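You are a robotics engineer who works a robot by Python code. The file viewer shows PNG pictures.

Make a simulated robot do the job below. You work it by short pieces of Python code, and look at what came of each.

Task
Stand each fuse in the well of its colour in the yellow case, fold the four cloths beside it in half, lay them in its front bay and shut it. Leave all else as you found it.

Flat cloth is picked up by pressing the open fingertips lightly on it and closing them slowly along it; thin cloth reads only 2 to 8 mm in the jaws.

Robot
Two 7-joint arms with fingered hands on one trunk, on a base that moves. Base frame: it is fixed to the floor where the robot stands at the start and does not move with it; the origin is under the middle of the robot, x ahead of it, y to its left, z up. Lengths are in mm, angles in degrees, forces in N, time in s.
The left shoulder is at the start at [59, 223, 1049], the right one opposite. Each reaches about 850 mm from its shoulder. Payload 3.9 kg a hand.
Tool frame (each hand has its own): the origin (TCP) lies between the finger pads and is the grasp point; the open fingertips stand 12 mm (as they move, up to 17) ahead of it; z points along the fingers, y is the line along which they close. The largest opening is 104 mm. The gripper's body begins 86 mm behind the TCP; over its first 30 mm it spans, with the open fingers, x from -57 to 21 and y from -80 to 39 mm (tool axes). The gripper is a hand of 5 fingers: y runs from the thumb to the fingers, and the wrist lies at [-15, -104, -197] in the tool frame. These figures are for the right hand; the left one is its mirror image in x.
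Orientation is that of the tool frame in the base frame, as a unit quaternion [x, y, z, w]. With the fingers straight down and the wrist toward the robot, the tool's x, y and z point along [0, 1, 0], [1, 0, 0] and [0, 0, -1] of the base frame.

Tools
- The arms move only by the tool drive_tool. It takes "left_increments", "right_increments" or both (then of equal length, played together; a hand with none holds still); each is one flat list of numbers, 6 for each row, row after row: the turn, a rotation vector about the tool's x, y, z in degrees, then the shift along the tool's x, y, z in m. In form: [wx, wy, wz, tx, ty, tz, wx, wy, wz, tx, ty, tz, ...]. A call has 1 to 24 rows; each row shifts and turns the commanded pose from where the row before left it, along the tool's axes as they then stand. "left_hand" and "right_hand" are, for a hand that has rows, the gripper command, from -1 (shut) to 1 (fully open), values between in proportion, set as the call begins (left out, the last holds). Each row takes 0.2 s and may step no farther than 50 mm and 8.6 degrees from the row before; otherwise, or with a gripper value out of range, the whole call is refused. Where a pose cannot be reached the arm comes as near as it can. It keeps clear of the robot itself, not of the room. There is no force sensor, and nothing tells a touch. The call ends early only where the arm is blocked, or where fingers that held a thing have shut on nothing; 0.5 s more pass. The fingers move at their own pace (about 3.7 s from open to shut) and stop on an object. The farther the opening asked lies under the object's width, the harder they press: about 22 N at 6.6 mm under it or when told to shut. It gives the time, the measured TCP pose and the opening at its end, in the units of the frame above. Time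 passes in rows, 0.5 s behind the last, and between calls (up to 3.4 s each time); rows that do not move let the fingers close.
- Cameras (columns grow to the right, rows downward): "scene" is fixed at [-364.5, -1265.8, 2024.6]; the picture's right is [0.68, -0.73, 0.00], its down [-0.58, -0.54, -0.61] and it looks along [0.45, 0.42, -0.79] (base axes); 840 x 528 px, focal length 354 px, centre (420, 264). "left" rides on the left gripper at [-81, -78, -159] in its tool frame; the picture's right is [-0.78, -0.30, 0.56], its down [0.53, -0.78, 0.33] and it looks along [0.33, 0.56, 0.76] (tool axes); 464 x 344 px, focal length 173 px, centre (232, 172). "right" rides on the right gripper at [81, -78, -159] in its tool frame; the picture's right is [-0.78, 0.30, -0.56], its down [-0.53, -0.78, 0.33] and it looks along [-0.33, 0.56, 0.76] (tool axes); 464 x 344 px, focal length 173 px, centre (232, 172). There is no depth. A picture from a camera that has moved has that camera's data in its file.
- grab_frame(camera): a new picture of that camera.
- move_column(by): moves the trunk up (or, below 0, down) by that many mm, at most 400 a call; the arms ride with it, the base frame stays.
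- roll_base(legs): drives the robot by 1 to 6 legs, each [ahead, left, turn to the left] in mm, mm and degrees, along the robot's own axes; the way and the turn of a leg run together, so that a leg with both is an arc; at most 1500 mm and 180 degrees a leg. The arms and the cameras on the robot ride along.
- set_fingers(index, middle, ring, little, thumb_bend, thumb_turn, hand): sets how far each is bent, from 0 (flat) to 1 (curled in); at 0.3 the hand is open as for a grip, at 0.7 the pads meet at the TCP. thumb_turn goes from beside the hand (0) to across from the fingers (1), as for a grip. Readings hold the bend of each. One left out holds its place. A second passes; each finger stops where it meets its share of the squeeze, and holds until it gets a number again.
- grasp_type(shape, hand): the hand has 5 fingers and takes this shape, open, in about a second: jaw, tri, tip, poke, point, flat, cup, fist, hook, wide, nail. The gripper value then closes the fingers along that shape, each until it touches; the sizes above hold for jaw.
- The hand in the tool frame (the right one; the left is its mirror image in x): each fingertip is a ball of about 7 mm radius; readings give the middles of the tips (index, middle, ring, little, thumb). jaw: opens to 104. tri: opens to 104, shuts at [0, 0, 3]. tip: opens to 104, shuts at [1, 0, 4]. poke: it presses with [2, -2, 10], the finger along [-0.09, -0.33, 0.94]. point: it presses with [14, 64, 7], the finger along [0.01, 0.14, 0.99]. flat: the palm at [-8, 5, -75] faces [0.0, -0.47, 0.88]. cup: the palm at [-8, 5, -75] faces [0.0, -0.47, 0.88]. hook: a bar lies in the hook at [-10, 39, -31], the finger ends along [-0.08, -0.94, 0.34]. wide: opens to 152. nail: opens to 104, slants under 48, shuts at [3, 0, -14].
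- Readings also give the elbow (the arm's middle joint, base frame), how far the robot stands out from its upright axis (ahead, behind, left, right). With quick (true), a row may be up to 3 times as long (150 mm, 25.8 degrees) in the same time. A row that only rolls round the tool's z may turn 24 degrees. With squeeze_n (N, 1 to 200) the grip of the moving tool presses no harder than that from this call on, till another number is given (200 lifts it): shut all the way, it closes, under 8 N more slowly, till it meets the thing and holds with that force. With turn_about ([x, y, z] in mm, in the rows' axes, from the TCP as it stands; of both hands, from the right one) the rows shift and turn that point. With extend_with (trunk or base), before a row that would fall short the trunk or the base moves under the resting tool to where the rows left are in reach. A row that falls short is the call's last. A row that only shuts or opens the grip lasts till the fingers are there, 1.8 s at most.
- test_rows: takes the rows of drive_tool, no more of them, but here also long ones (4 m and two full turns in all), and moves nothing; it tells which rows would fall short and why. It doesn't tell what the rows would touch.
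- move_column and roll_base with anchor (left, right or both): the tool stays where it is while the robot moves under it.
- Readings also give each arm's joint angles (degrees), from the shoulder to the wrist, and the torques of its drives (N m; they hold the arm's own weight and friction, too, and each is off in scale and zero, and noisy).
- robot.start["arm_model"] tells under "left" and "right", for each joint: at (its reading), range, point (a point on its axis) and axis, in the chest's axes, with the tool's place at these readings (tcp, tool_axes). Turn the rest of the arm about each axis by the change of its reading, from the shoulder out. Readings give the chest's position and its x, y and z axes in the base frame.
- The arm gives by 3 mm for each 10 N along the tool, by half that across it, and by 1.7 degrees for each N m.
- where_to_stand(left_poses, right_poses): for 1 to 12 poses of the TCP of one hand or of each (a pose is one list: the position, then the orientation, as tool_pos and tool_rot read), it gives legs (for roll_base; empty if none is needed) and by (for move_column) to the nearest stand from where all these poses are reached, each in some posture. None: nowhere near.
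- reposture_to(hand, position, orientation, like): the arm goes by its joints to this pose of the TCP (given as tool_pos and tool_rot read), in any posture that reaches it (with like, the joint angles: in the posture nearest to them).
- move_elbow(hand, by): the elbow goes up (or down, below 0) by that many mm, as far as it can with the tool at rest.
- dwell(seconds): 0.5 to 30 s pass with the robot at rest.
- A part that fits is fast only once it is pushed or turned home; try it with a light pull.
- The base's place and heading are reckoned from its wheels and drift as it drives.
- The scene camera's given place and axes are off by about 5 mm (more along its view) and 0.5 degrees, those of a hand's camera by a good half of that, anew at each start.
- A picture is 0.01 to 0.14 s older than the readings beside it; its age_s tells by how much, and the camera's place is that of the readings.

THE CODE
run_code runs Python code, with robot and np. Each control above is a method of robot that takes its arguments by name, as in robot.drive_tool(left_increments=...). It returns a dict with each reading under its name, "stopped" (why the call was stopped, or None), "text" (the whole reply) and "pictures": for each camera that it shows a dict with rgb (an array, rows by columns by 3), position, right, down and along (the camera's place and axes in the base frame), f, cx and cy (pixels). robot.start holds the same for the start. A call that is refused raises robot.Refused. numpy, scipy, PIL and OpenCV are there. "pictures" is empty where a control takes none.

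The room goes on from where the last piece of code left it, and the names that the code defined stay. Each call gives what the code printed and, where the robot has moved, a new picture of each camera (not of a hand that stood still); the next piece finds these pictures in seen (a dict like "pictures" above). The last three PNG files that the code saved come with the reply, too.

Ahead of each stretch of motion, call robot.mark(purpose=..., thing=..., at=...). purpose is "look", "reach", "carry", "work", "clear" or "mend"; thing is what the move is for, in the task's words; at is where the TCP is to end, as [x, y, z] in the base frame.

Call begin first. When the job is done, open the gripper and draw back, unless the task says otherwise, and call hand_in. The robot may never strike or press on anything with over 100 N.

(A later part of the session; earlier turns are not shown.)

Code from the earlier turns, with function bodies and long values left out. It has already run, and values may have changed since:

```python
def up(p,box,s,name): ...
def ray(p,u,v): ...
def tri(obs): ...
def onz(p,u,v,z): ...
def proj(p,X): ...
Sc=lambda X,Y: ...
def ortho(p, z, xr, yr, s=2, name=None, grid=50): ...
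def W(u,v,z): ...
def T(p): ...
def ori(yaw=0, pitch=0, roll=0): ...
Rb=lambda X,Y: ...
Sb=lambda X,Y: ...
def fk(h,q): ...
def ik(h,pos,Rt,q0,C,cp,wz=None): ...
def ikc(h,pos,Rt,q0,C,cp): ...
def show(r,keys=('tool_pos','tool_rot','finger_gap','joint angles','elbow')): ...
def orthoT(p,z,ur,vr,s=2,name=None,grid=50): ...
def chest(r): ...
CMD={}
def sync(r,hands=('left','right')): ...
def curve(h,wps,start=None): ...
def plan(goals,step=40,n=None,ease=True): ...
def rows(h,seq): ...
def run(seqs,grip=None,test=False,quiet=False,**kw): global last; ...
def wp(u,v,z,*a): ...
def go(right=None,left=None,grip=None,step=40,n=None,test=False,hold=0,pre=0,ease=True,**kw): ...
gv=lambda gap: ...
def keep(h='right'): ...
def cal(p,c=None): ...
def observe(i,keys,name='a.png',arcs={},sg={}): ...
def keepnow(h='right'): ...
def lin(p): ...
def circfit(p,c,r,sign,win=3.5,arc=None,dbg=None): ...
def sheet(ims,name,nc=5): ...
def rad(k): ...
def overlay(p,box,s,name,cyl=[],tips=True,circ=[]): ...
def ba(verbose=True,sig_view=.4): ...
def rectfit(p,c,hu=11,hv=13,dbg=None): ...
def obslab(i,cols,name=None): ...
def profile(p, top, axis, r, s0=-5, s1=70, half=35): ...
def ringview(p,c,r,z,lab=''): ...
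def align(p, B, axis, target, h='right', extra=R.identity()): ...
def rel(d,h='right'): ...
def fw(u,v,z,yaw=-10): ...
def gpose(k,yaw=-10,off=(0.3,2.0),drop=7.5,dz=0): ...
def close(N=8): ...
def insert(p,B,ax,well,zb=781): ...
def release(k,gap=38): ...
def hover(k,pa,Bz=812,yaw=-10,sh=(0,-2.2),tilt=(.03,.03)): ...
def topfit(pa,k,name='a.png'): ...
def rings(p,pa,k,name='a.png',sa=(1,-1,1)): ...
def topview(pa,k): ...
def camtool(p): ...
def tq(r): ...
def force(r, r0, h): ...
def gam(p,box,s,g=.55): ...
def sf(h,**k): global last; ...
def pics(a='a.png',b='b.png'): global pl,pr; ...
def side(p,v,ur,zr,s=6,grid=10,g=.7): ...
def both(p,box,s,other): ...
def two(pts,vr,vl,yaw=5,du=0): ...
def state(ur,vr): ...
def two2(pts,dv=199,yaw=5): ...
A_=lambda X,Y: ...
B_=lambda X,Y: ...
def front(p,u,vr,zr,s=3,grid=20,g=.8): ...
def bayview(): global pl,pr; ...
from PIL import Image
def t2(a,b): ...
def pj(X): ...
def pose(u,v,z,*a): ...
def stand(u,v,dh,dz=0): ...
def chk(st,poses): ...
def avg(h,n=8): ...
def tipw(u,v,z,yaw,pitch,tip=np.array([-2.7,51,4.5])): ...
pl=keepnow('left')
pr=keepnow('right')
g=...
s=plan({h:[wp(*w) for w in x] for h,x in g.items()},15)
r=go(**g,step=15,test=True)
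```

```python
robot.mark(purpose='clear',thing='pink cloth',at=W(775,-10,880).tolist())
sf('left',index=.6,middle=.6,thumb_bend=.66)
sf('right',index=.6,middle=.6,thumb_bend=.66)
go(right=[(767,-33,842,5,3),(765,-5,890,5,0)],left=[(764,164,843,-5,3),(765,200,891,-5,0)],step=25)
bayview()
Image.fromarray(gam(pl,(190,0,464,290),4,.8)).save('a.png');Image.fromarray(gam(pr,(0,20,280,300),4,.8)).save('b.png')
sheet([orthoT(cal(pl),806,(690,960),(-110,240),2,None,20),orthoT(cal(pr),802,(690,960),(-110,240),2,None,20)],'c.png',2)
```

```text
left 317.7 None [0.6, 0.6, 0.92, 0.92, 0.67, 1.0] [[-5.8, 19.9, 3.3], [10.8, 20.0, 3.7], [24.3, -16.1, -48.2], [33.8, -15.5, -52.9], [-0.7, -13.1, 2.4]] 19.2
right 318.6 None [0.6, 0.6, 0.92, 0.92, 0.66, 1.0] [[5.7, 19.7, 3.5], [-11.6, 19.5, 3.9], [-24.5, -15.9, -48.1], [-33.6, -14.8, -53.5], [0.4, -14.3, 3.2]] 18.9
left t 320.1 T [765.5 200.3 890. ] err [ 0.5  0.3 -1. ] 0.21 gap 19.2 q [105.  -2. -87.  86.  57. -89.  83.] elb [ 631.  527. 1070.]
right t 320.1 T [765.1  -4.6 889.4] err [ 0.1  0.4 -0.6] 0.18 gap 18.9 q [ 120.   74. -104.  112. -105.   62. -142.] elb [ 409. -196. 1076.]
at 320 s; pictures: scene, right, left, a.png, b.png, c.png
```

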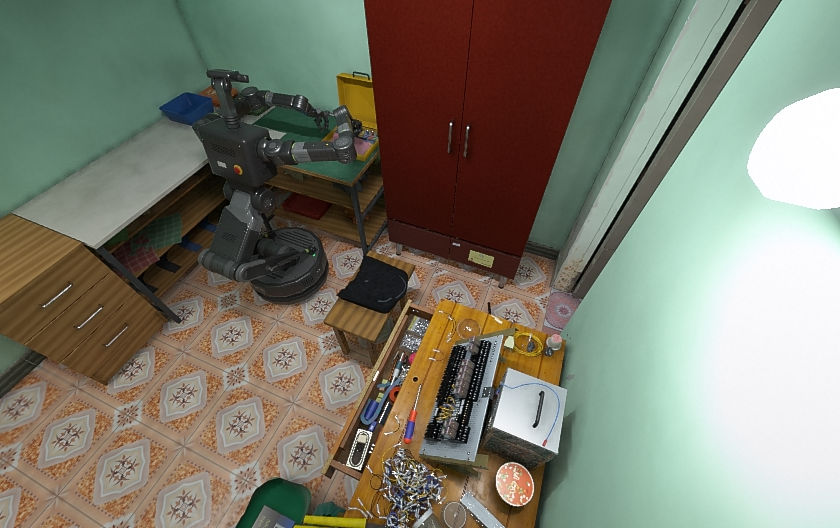

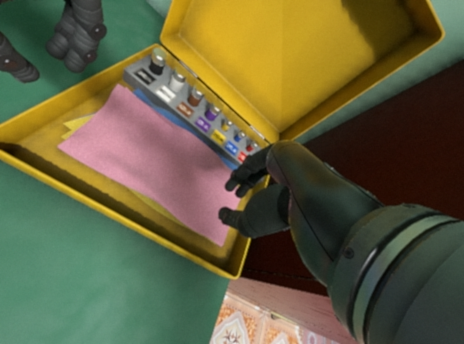

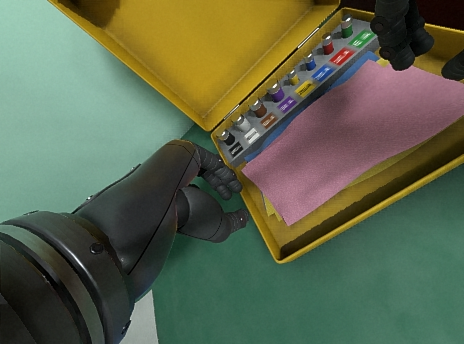

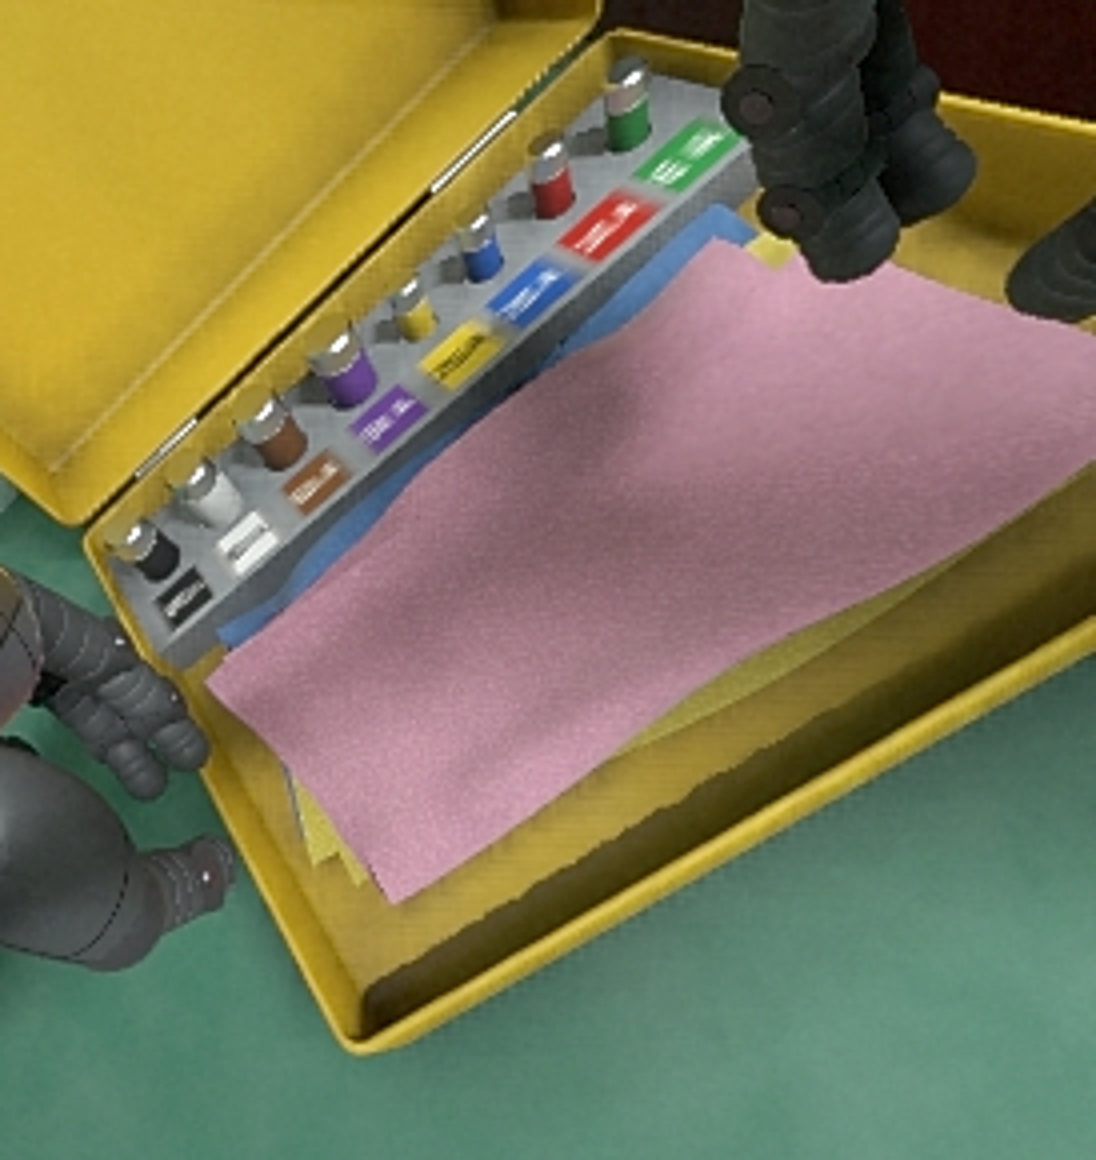

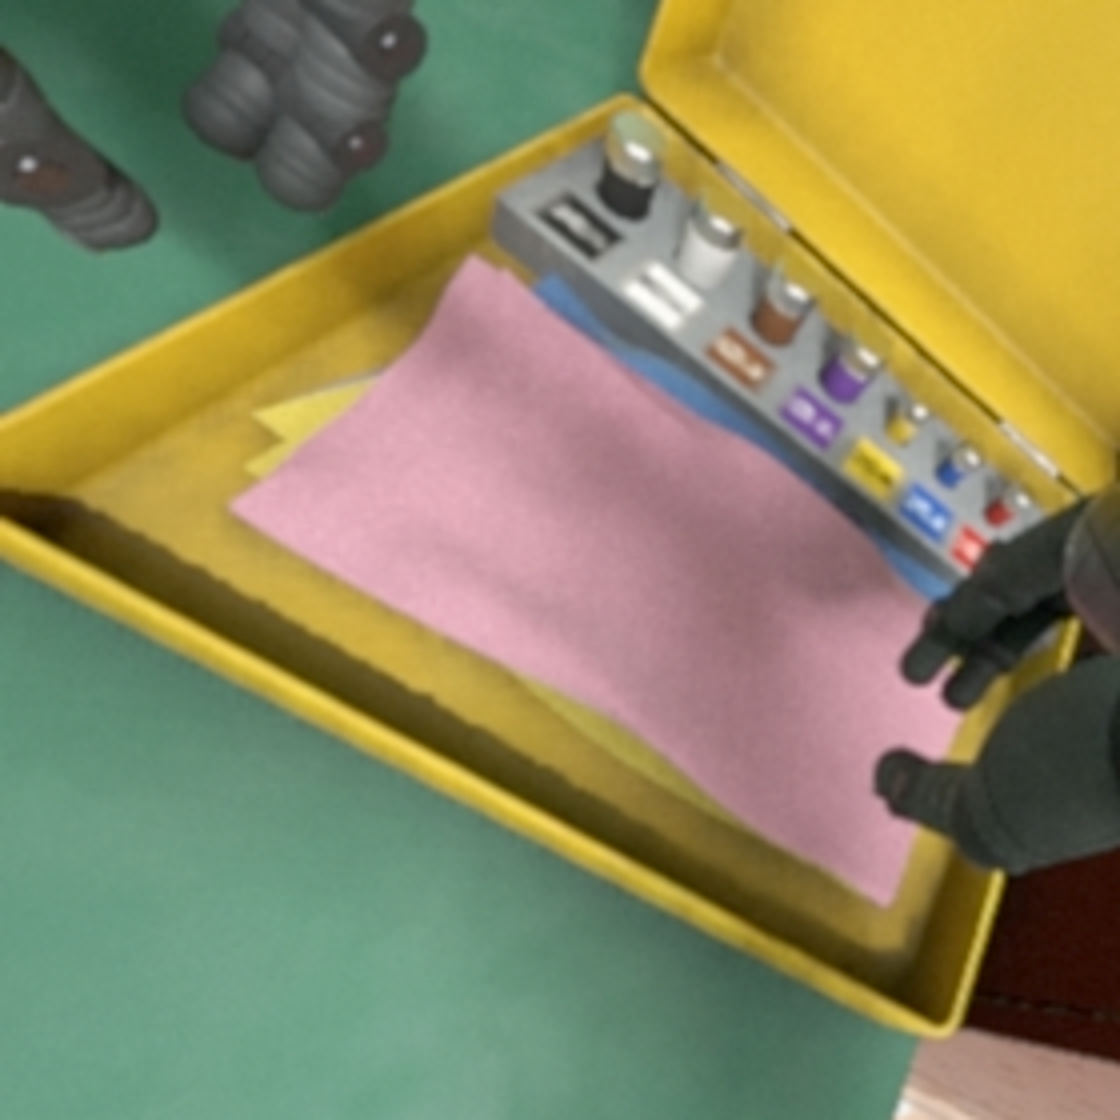

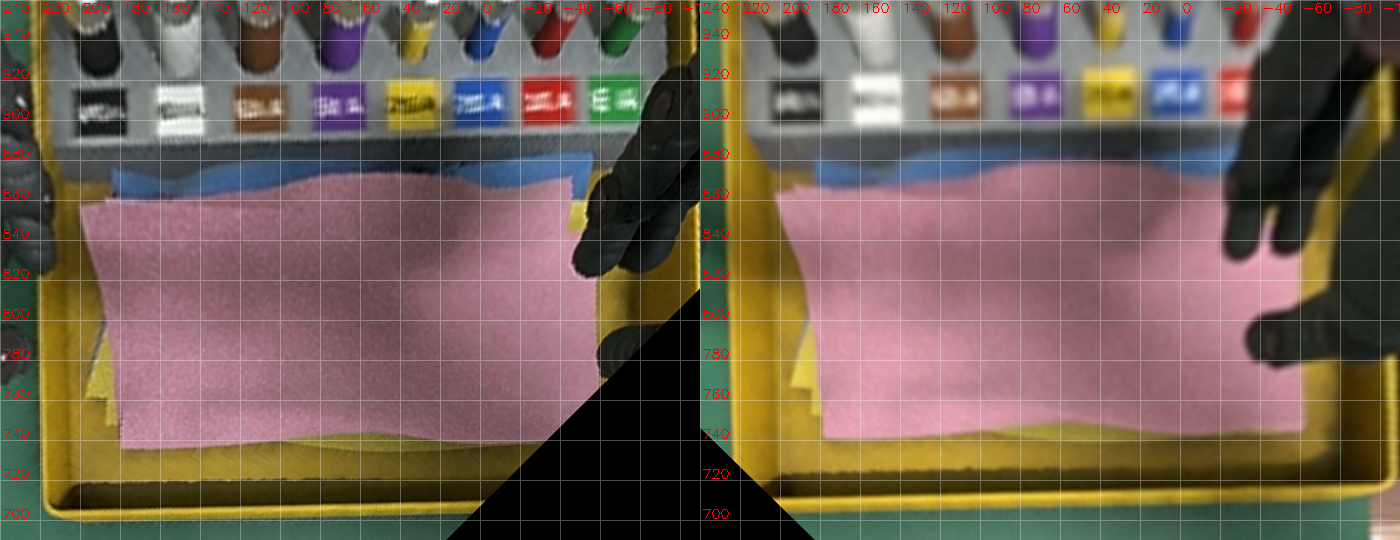

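```python
g=dict(right=[(720,250,890,5,0),(650,470,865,5,0),(635,530,826,5,-.5)],left=[(720,452,890,-5,0),(650,671,865,-5,0),(635,731,826,-5,.6)])
r=go(**g,test=True)
if 'every row is in reach' in r['text']:
    robot.mark(purpose='reach',thing='white cloth',at=W(635,530,791).tolist())
    for h in ('left','right'): sf(h,index=.32,middle=.32,thumb_bend=.68)
    go(**g)
    state((500,800),(470,830))
```

```text
16 rows: every row is in reach
left fingertips at the last pose, as now bent (base frame): [[384.0, 898.0, 821.0], [380.0, 914.0, 821.0], [341.0, 918.0, 873.0], [339.0, 928.0, 878.0], [350.0, 895.0, 822.0]]
right fingertips at the last pose, as now bent (base frame): [[443.0, 722.0, 821.0], [450.0, 706.0, 821.0], [423.0, 680.0, 874.0], [428.0, 671.0, 879.0], [415.0, 702.0, 823.0]]
left 321.4 None [0.36, 0.32, 0.92, 0.92, 0.69, 1.0] [[-5.8, 49.7, 4.9], [11.0, 56.4, 3.6], [24.3, -16.1, -48.2], [33.8, -15.5, -52.9], [0.8, -9.7, 3.2]] 44.7
right 322.8 None [0.35, 0.32, 0.92, 0.92, 0.69, 1.0] [[5.4, 50.5, 5.5], [-11.4, 56.4, 3.7], [-24.5, -15.9, -48.1], [-33.6, -14.8, -53.5], [-0.1, -11.0, 3.0]] 45.8
left t 327.3 T [635.7 731.3 824.5] err [ 0.7  0.3 -1.5] 0.28 gap 50.5 q [ 93. 102. -89. 131.  68. -52.  32.] elb [ 259.  884. 1051.]
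right t 327.3 T [634.9 531.  825.4] err [-0.1  1.  -0.6] 0.18 gap 51.8 q [ 102.  -15.  -95.   95. -124.   94.  -75.] elb [ 615.  214. 1053.]
torq L [4.63, 0.41, 6.93, 0.21, -0.36, 0.79, 0.0] R [9.82, 0.8, 4.35, -0.66, -0.86, 0.12, -0.05]
tips L [[-5.4, 55.1, 4.7], [10.8, 57.0, 3.8], [24.3, -16.1, -48.2], [33.8, -15.5, -52.9], [0.8, -9.7, 3.2]] 
tips R [[5.6, 56.2, 4.8], [-11.4, 56.4, 3.7], [-24.5, -15.9, -48.1], [-33.6, -14.8, -53.5], [-0.1, -11.0, 3.0]]
[ 4.  -1.2 16.9] [1.4 1.5 3.5] [635.7 731.3 824.5] [634.9 531.  825.4]
at 327 s; pictures: scene, right, left, a.png, b.png, c.png
```

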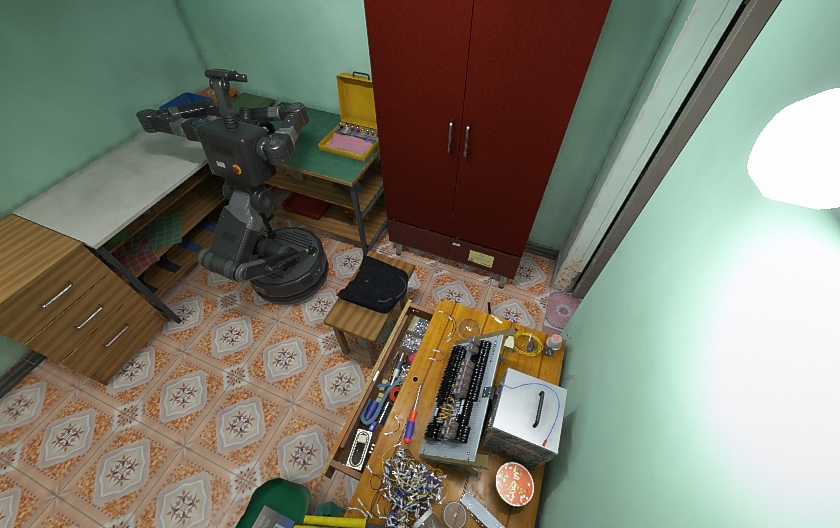

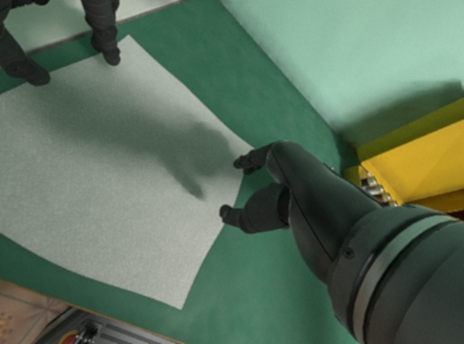

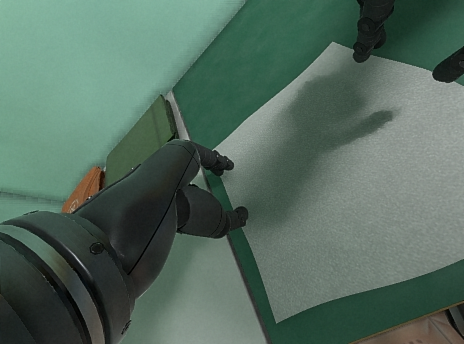

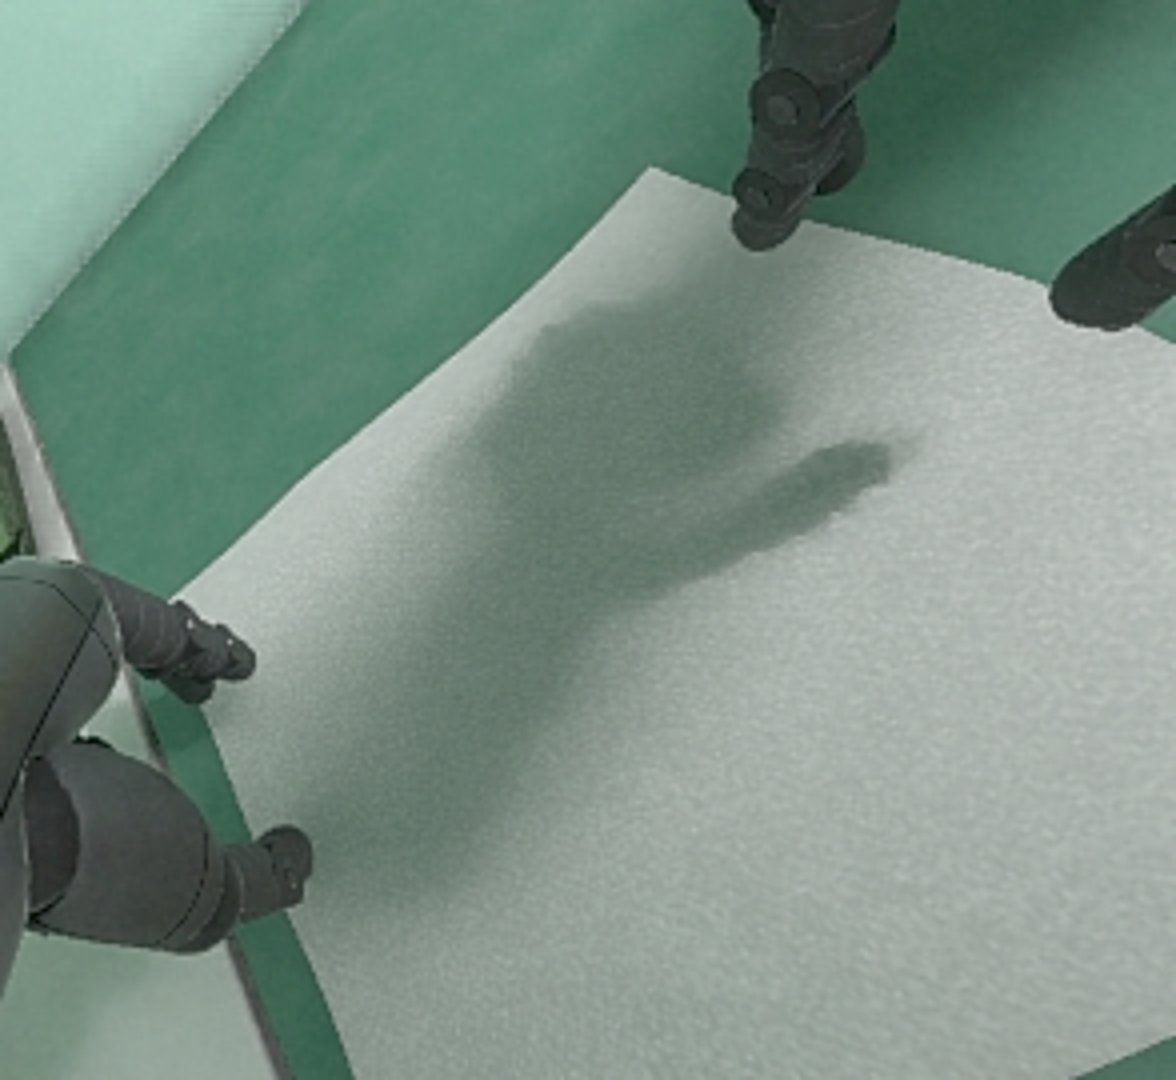

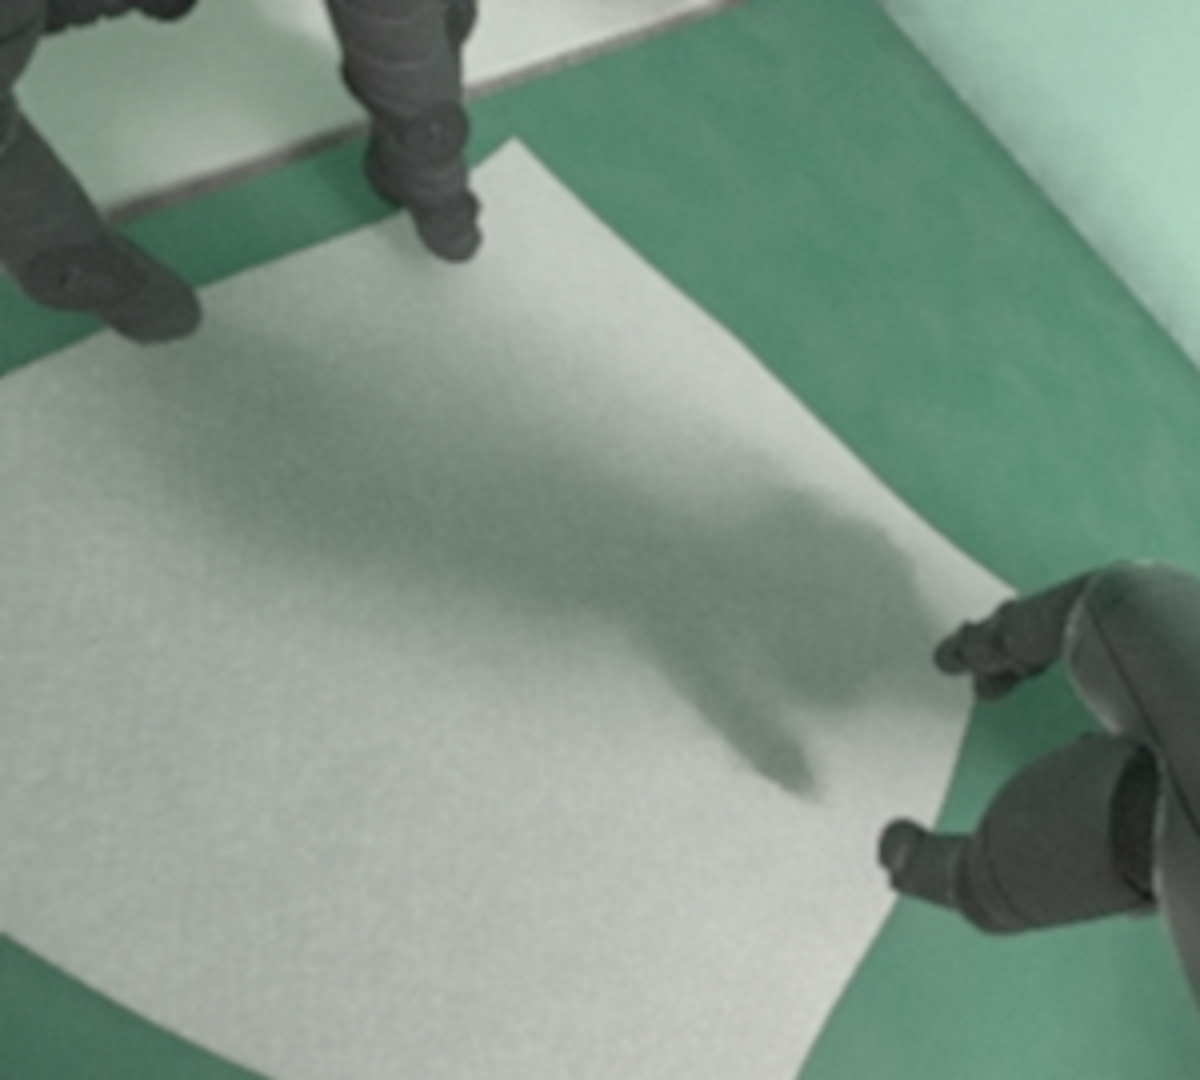

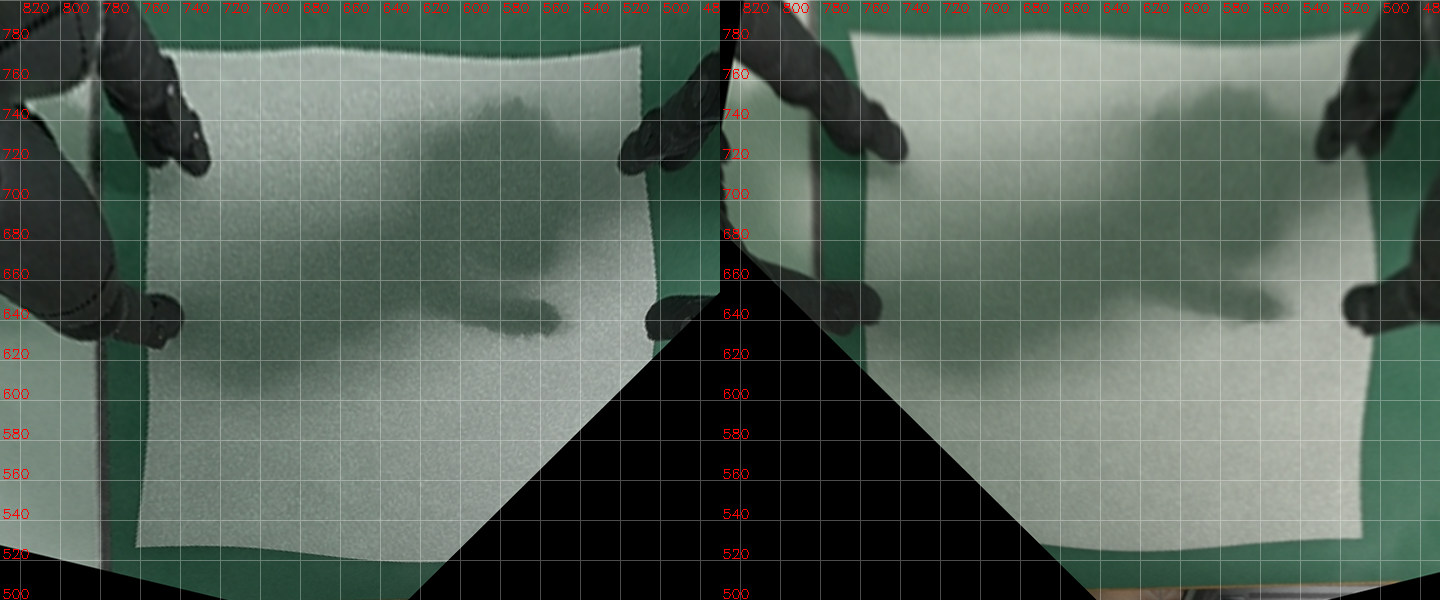

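```python
import inspect
print(CMD)
state((500,800),(470,830))
```

```text
{'left': (array([362.4139746 , 897.90985684, 826.        ]), Rotation.from_matrix(array([[-0.2419219 ,  0.97024252,  0.01016073],
                            [ 0.97029573,  0.24190863,  0.00253335],
                            [ 0.        ,  0.01047178, -0.99994517]]))), 'right': (array([427.85317364, 707.86062315, 826.        ]), Rotation.from_matrix(array([[-0.40673664,  0.91351067, -0.00797209],
                            [ 0.91354546,  0.40672116, -0.0035494 ],
                            [ 0.        , -0.00872654, -0.99996192]])))}
torq L [4.63, 0.41, 6.93, 0.21, -0.36, 0.79, 0.0] R [9.82, 0.8, 4.35, -0.66, -0.86, 0.12, -0.05]
tips L [[-5.4, 55.1, 4.7], [10.8, 57.0, 3.8], [24.3, -16.1, -48.2], [33.8, -15.5, -52.9], [0.8, -9.7, 3.2]] 
tips R [[5.6, 56.2, 4.8], [-11.4, 56.4, 3.7], [-24.5, -15.9, -48.1], [-33.6, -14.8, -53.5], [-0.1, -11.0, 3.0]]
[ 4.  -1.2 16.9] [1.4 1.5 3.5] [635.7 731.3 824.5] [634.9 531.  825.4]
at 327 s; pictures: a.png, b.png, c.png
```

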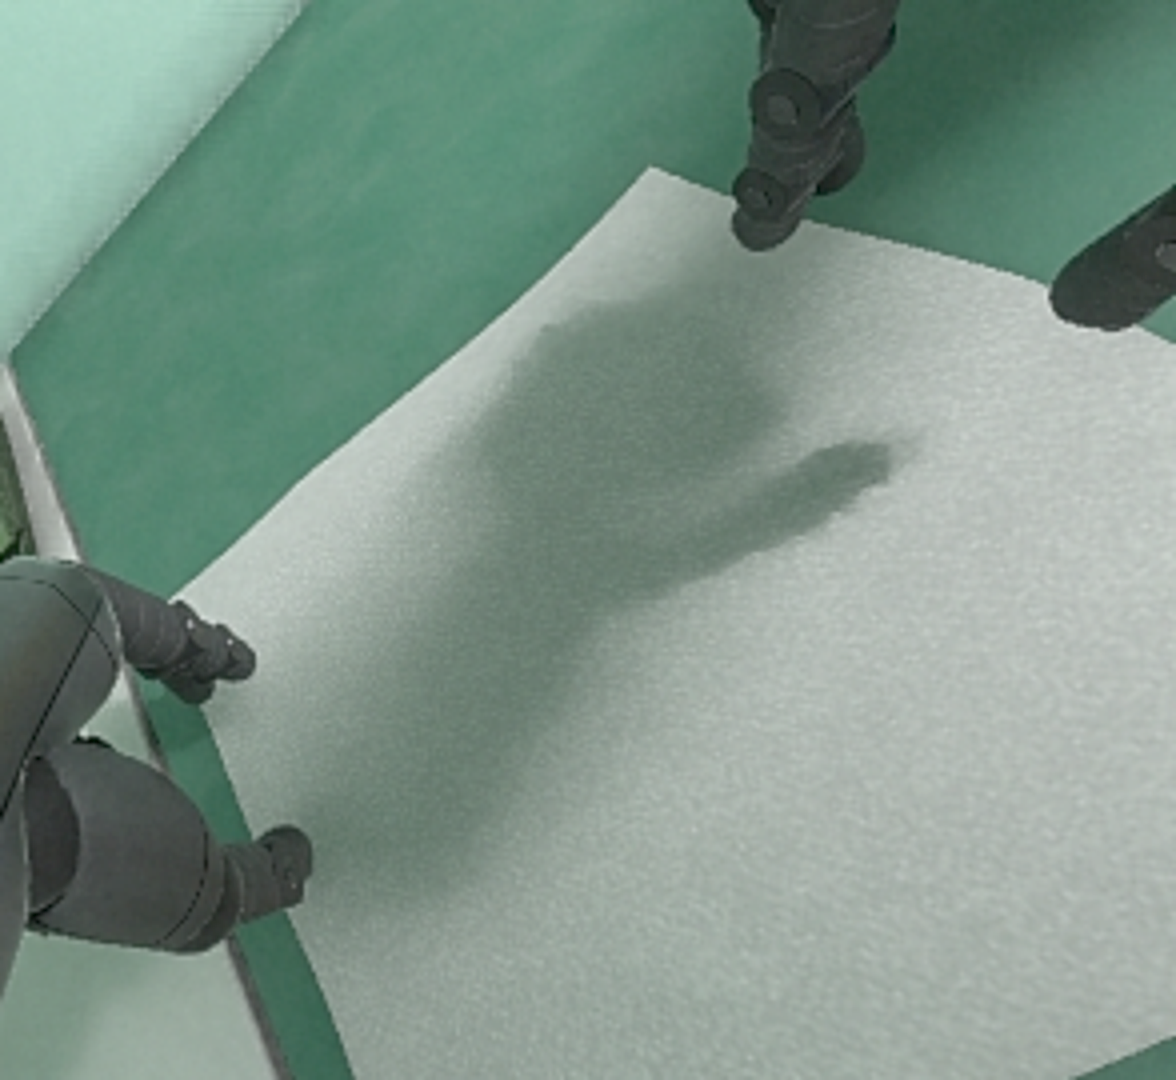

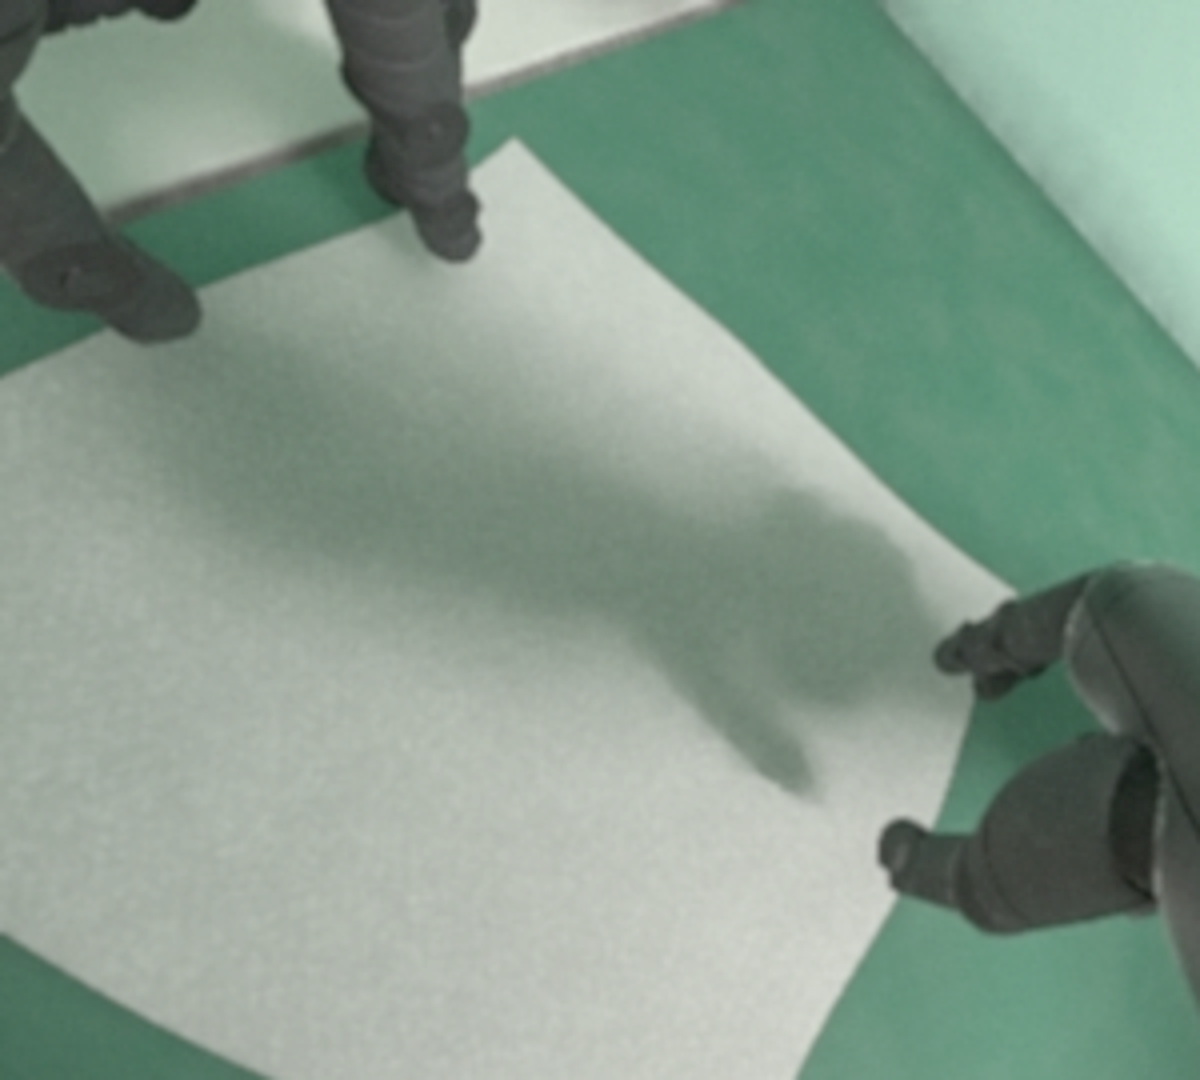

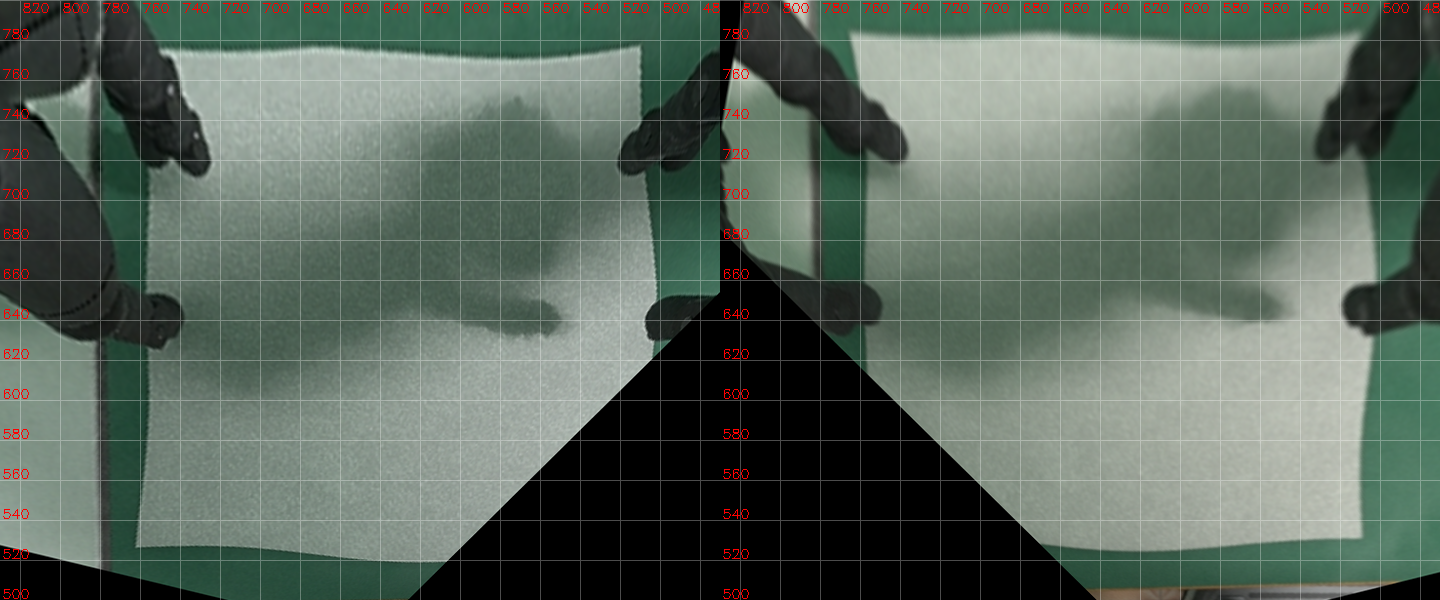

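```python
robot.mark(purpose='reach',thing='white cloth',at=list(W(634,531,791)))
r0=go(right=[(634,531,799,5,-.5)],left=[(634.5,731,800,-5,.6)],step=14,hold=1)
print(r0['stopped'],T(r0['left_tool_pos']).round(1),T(r0['right_tool_pos']).round(1))
r=go(right=[(634,531,790.8,5,-.5)],left=[(634.5,731,791.8,-5,.6)],n=2,hold=1);last=r
state((500,800),(470,830))
```

```text
left t 328.3 T [635.5 731.5 799.2] err [ 1.   0.5 -0.8] 0.37 gap 50.5 q [ 91. 101. -92. 130.  64. -47.  34.] elb [ 261.  884. 1051.]
right t 328.3 T [633.7 532.1 798.7] err [-0.3  1.1 -0.3] 0.2 gap 51.8 q [  96.  -15.  -96.   95. -129.   95.  -75.] elb [ 614.  215. 1023.]
None [635.5 731.5 799.2] [633.7 532.1 798.7]
left t 329.3 T [635.6 731.1 792.2] err [1.1 0.1 0.4] 0.32 gap 51.3 q [ 90. 101. -93. 130.  62. -46.  35.] elb [ 263.  884. 1050.]
right t 329.3 T [633.5 531.8 792.9] err [-0.5  0.8  2.1] 0.35 gap 51.3 q [  93.  -15.  -94.   95. -133.   97.  -77.] elb [ 613.  214. 1004.]
torq L [3.73, 0.9, 5.46, 0.65, -0.15, 0.6, 0.0] R [8.78, -1.66, 3.35, -0.28, -0.14, -0.06, -0.02]
tips L [[-5.4, 55.1, 4.7], [10.8, 57.0, 3.8], [24.3, -16.1, -48.2], [33.8, -15.5, -52.9], [-0.1, -10.2, 2.3]] 
tips R [[5.6, 56.2, 4.8], [-10.9, 57.0, 3.8], [-24.5, -15.9, -48.1], [-33.6, -14.8, -53.5], [0.2, -10.3, 2.9]]
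[-0.   0.5  3.9] [ 0.6 -1.   3.2] [635.6 731.1 792.2] [633.5 531.8 792.9]
at 329 s; pictures: scene, right, left, a.png, b.png, c.png
```

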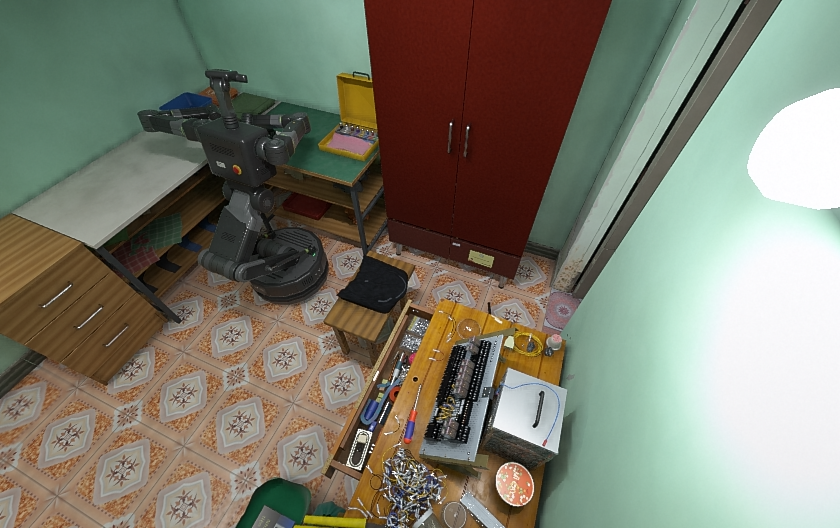

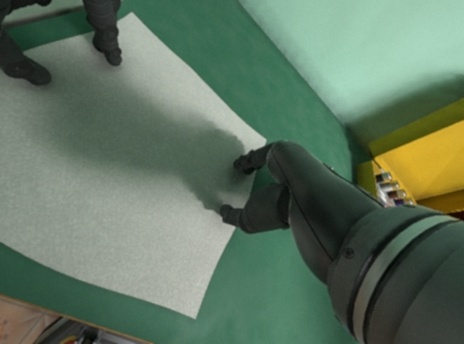

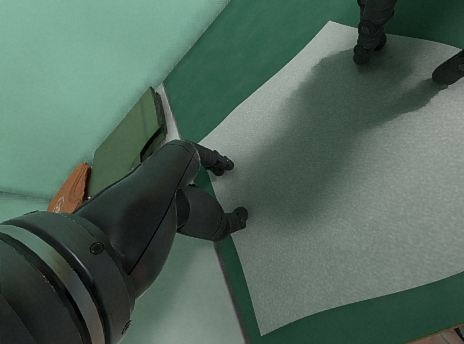

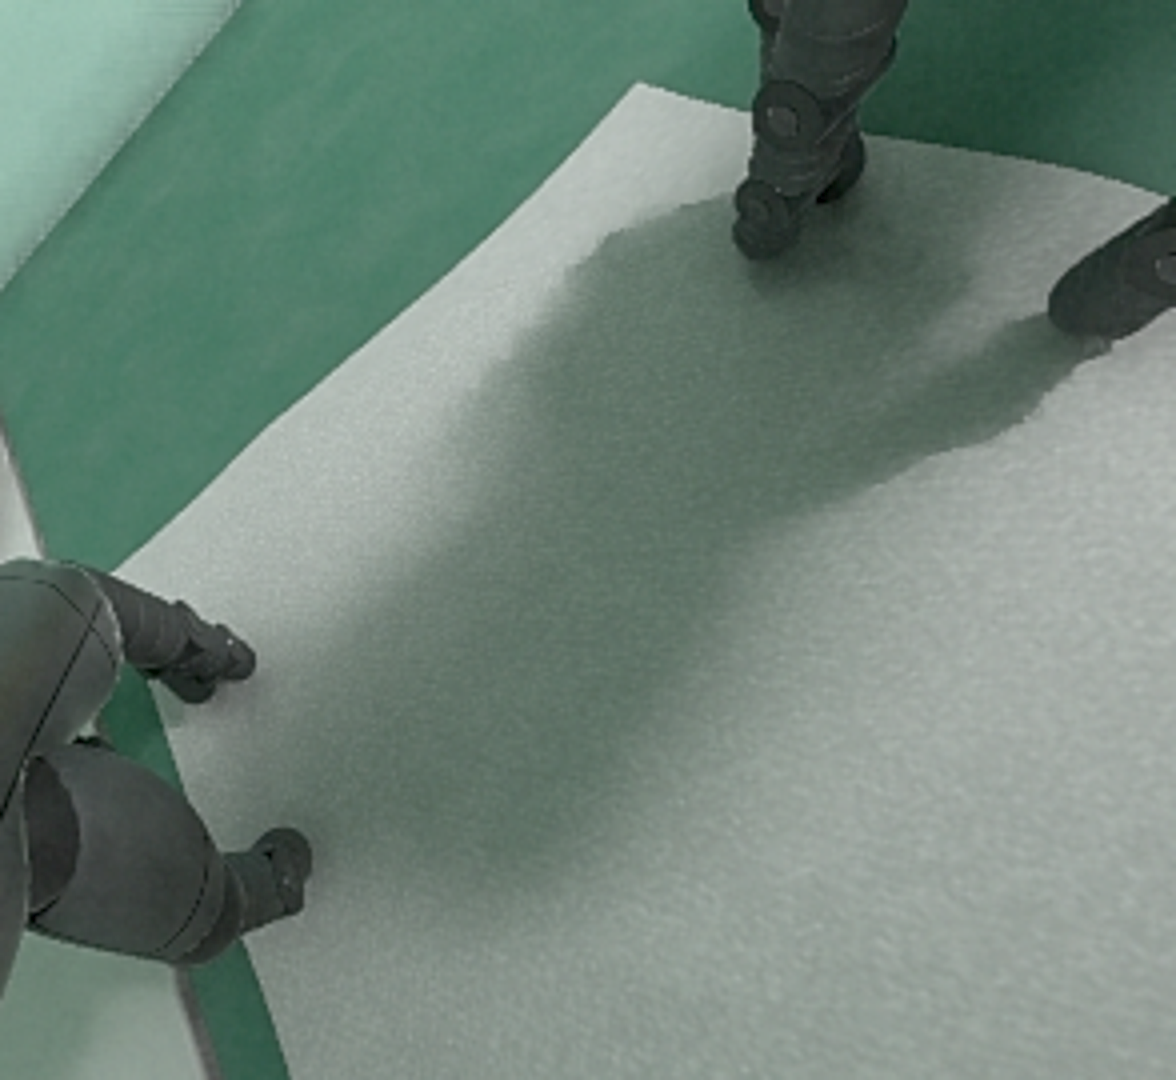

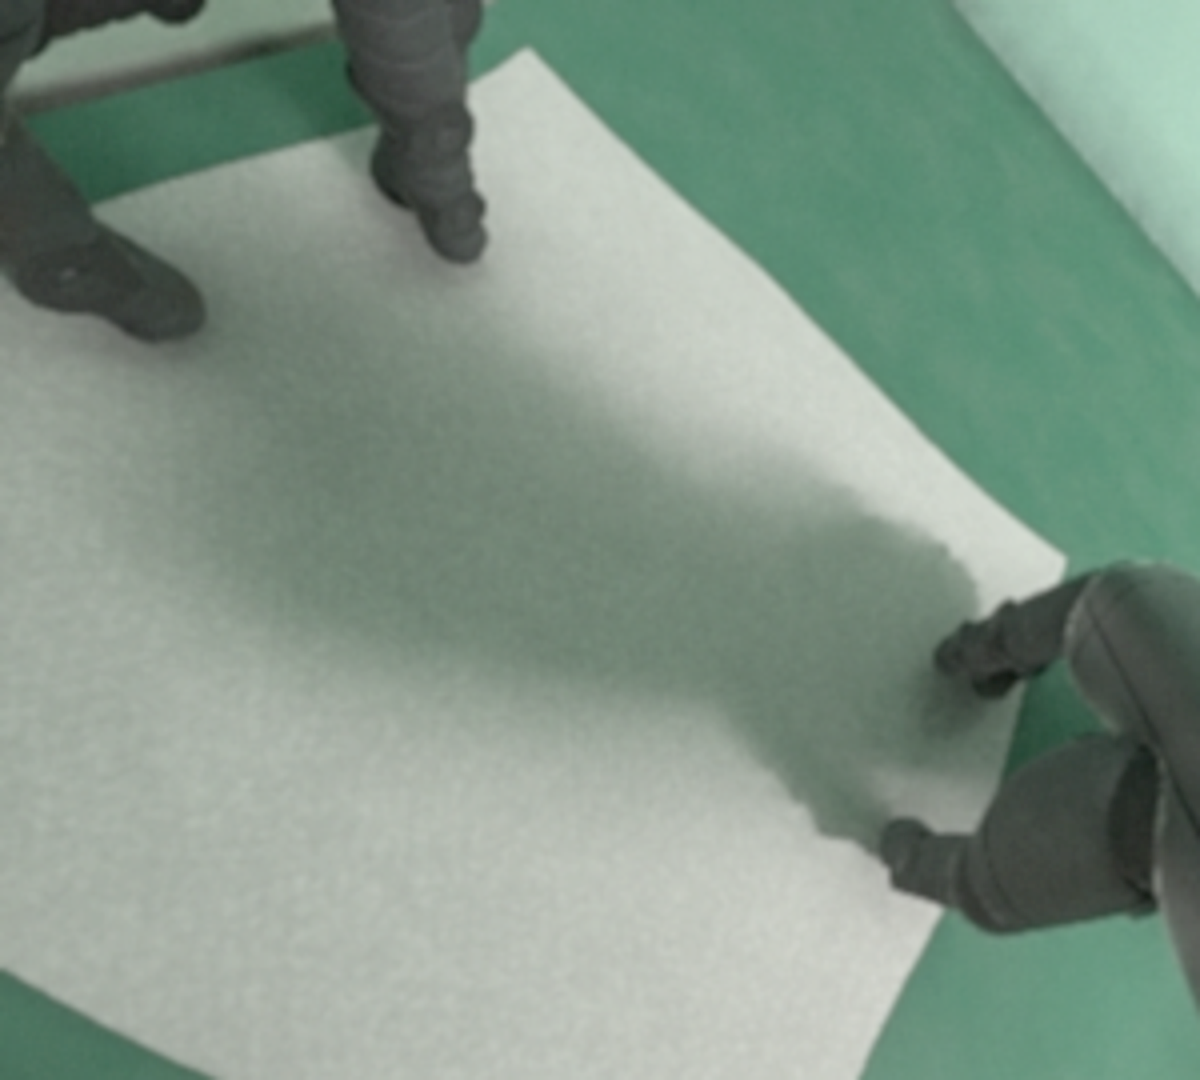

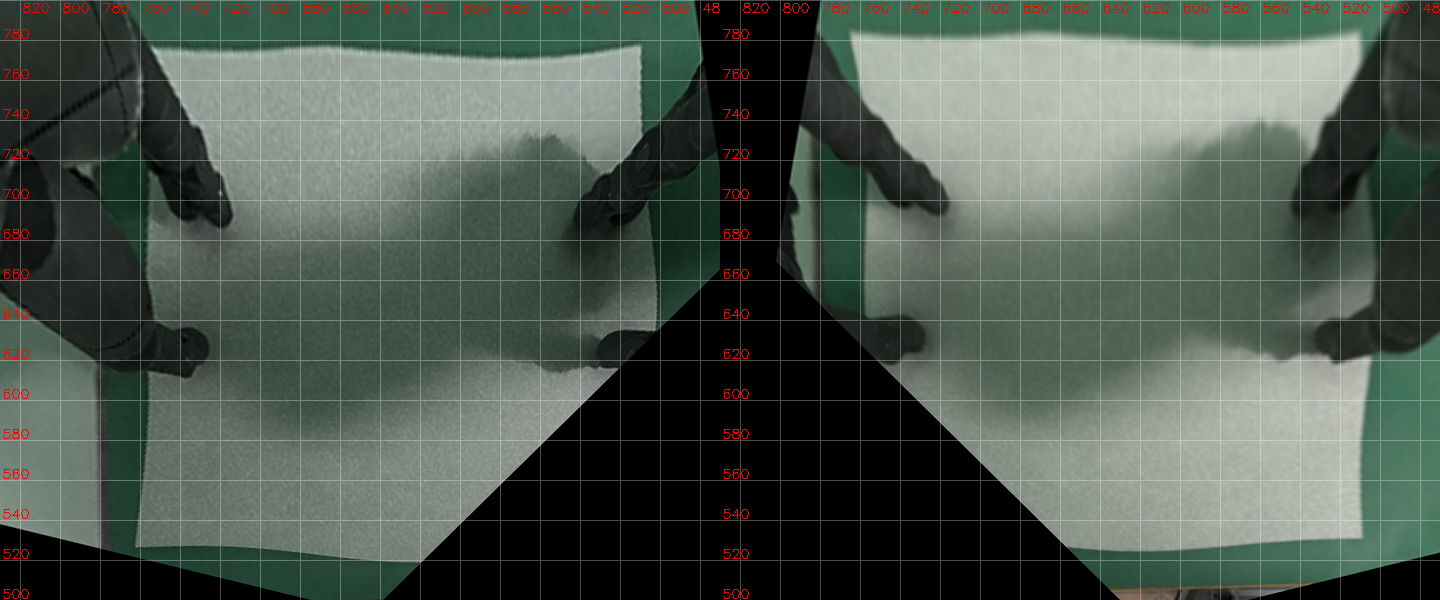

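```python
robot.mark(purpose='work',thing='white cloth',at=list(W(634,531,791)))
sf('right',index=.45,middle=.45);sf('left',index=.45,middle=.45)
state((500,800),(470,830))
```

```text
right 330.7 None [0.35, 0.41, 0.92, 0.92, 0.69, 1.0] [[6.1, 52.0, 5.9], [-10.4, 45.2, 4.0], [-24.5, -15.9, -48.1], [-33.6, -14.8, -53.5], [-0.4, -10.8, 2.8]] 48.4
left 332.0 None [0.4, 0.43, 0.92, 0.92, 0.69, 1.0] [[-7.2, 44.7, 4.7], [10.5, 43.2, 3.9], [24.3, -16.1, -48.2], [33.8, -15.5, -52.9], [0.9, -7.0, 2.0]] 39.0
torq L [3.35, 1.91, 5.04, 0.76, 0.0, 0.12, -0.07] R [8.05, -2.02, 3.15, 0.28, 0.52, -0.08, -0.06]
tips L [[-7.2, 44.7, 4.7], [10.5, 43.2, 3.9], [24.3, -16.1, -48.2], [33.8, -15.5, -52.9], [0.9, -7.0, 2.0]] 
tips R [[6.4, 44.9, 5.3], [-10.4, 45.2, 4.0], [-24.5, -15.9, -48.1], [-33.6, -14.8, -53.5], [-0.4, -10.8, 2.8]]
[ 3.4 -0.6  2.7] [2.6 0.  3.7] [636.4 730.8 792.2] [634.9 532.  793.3]
at 332 s; pictures: scene, right, left, a.png, b.png, c.png
```

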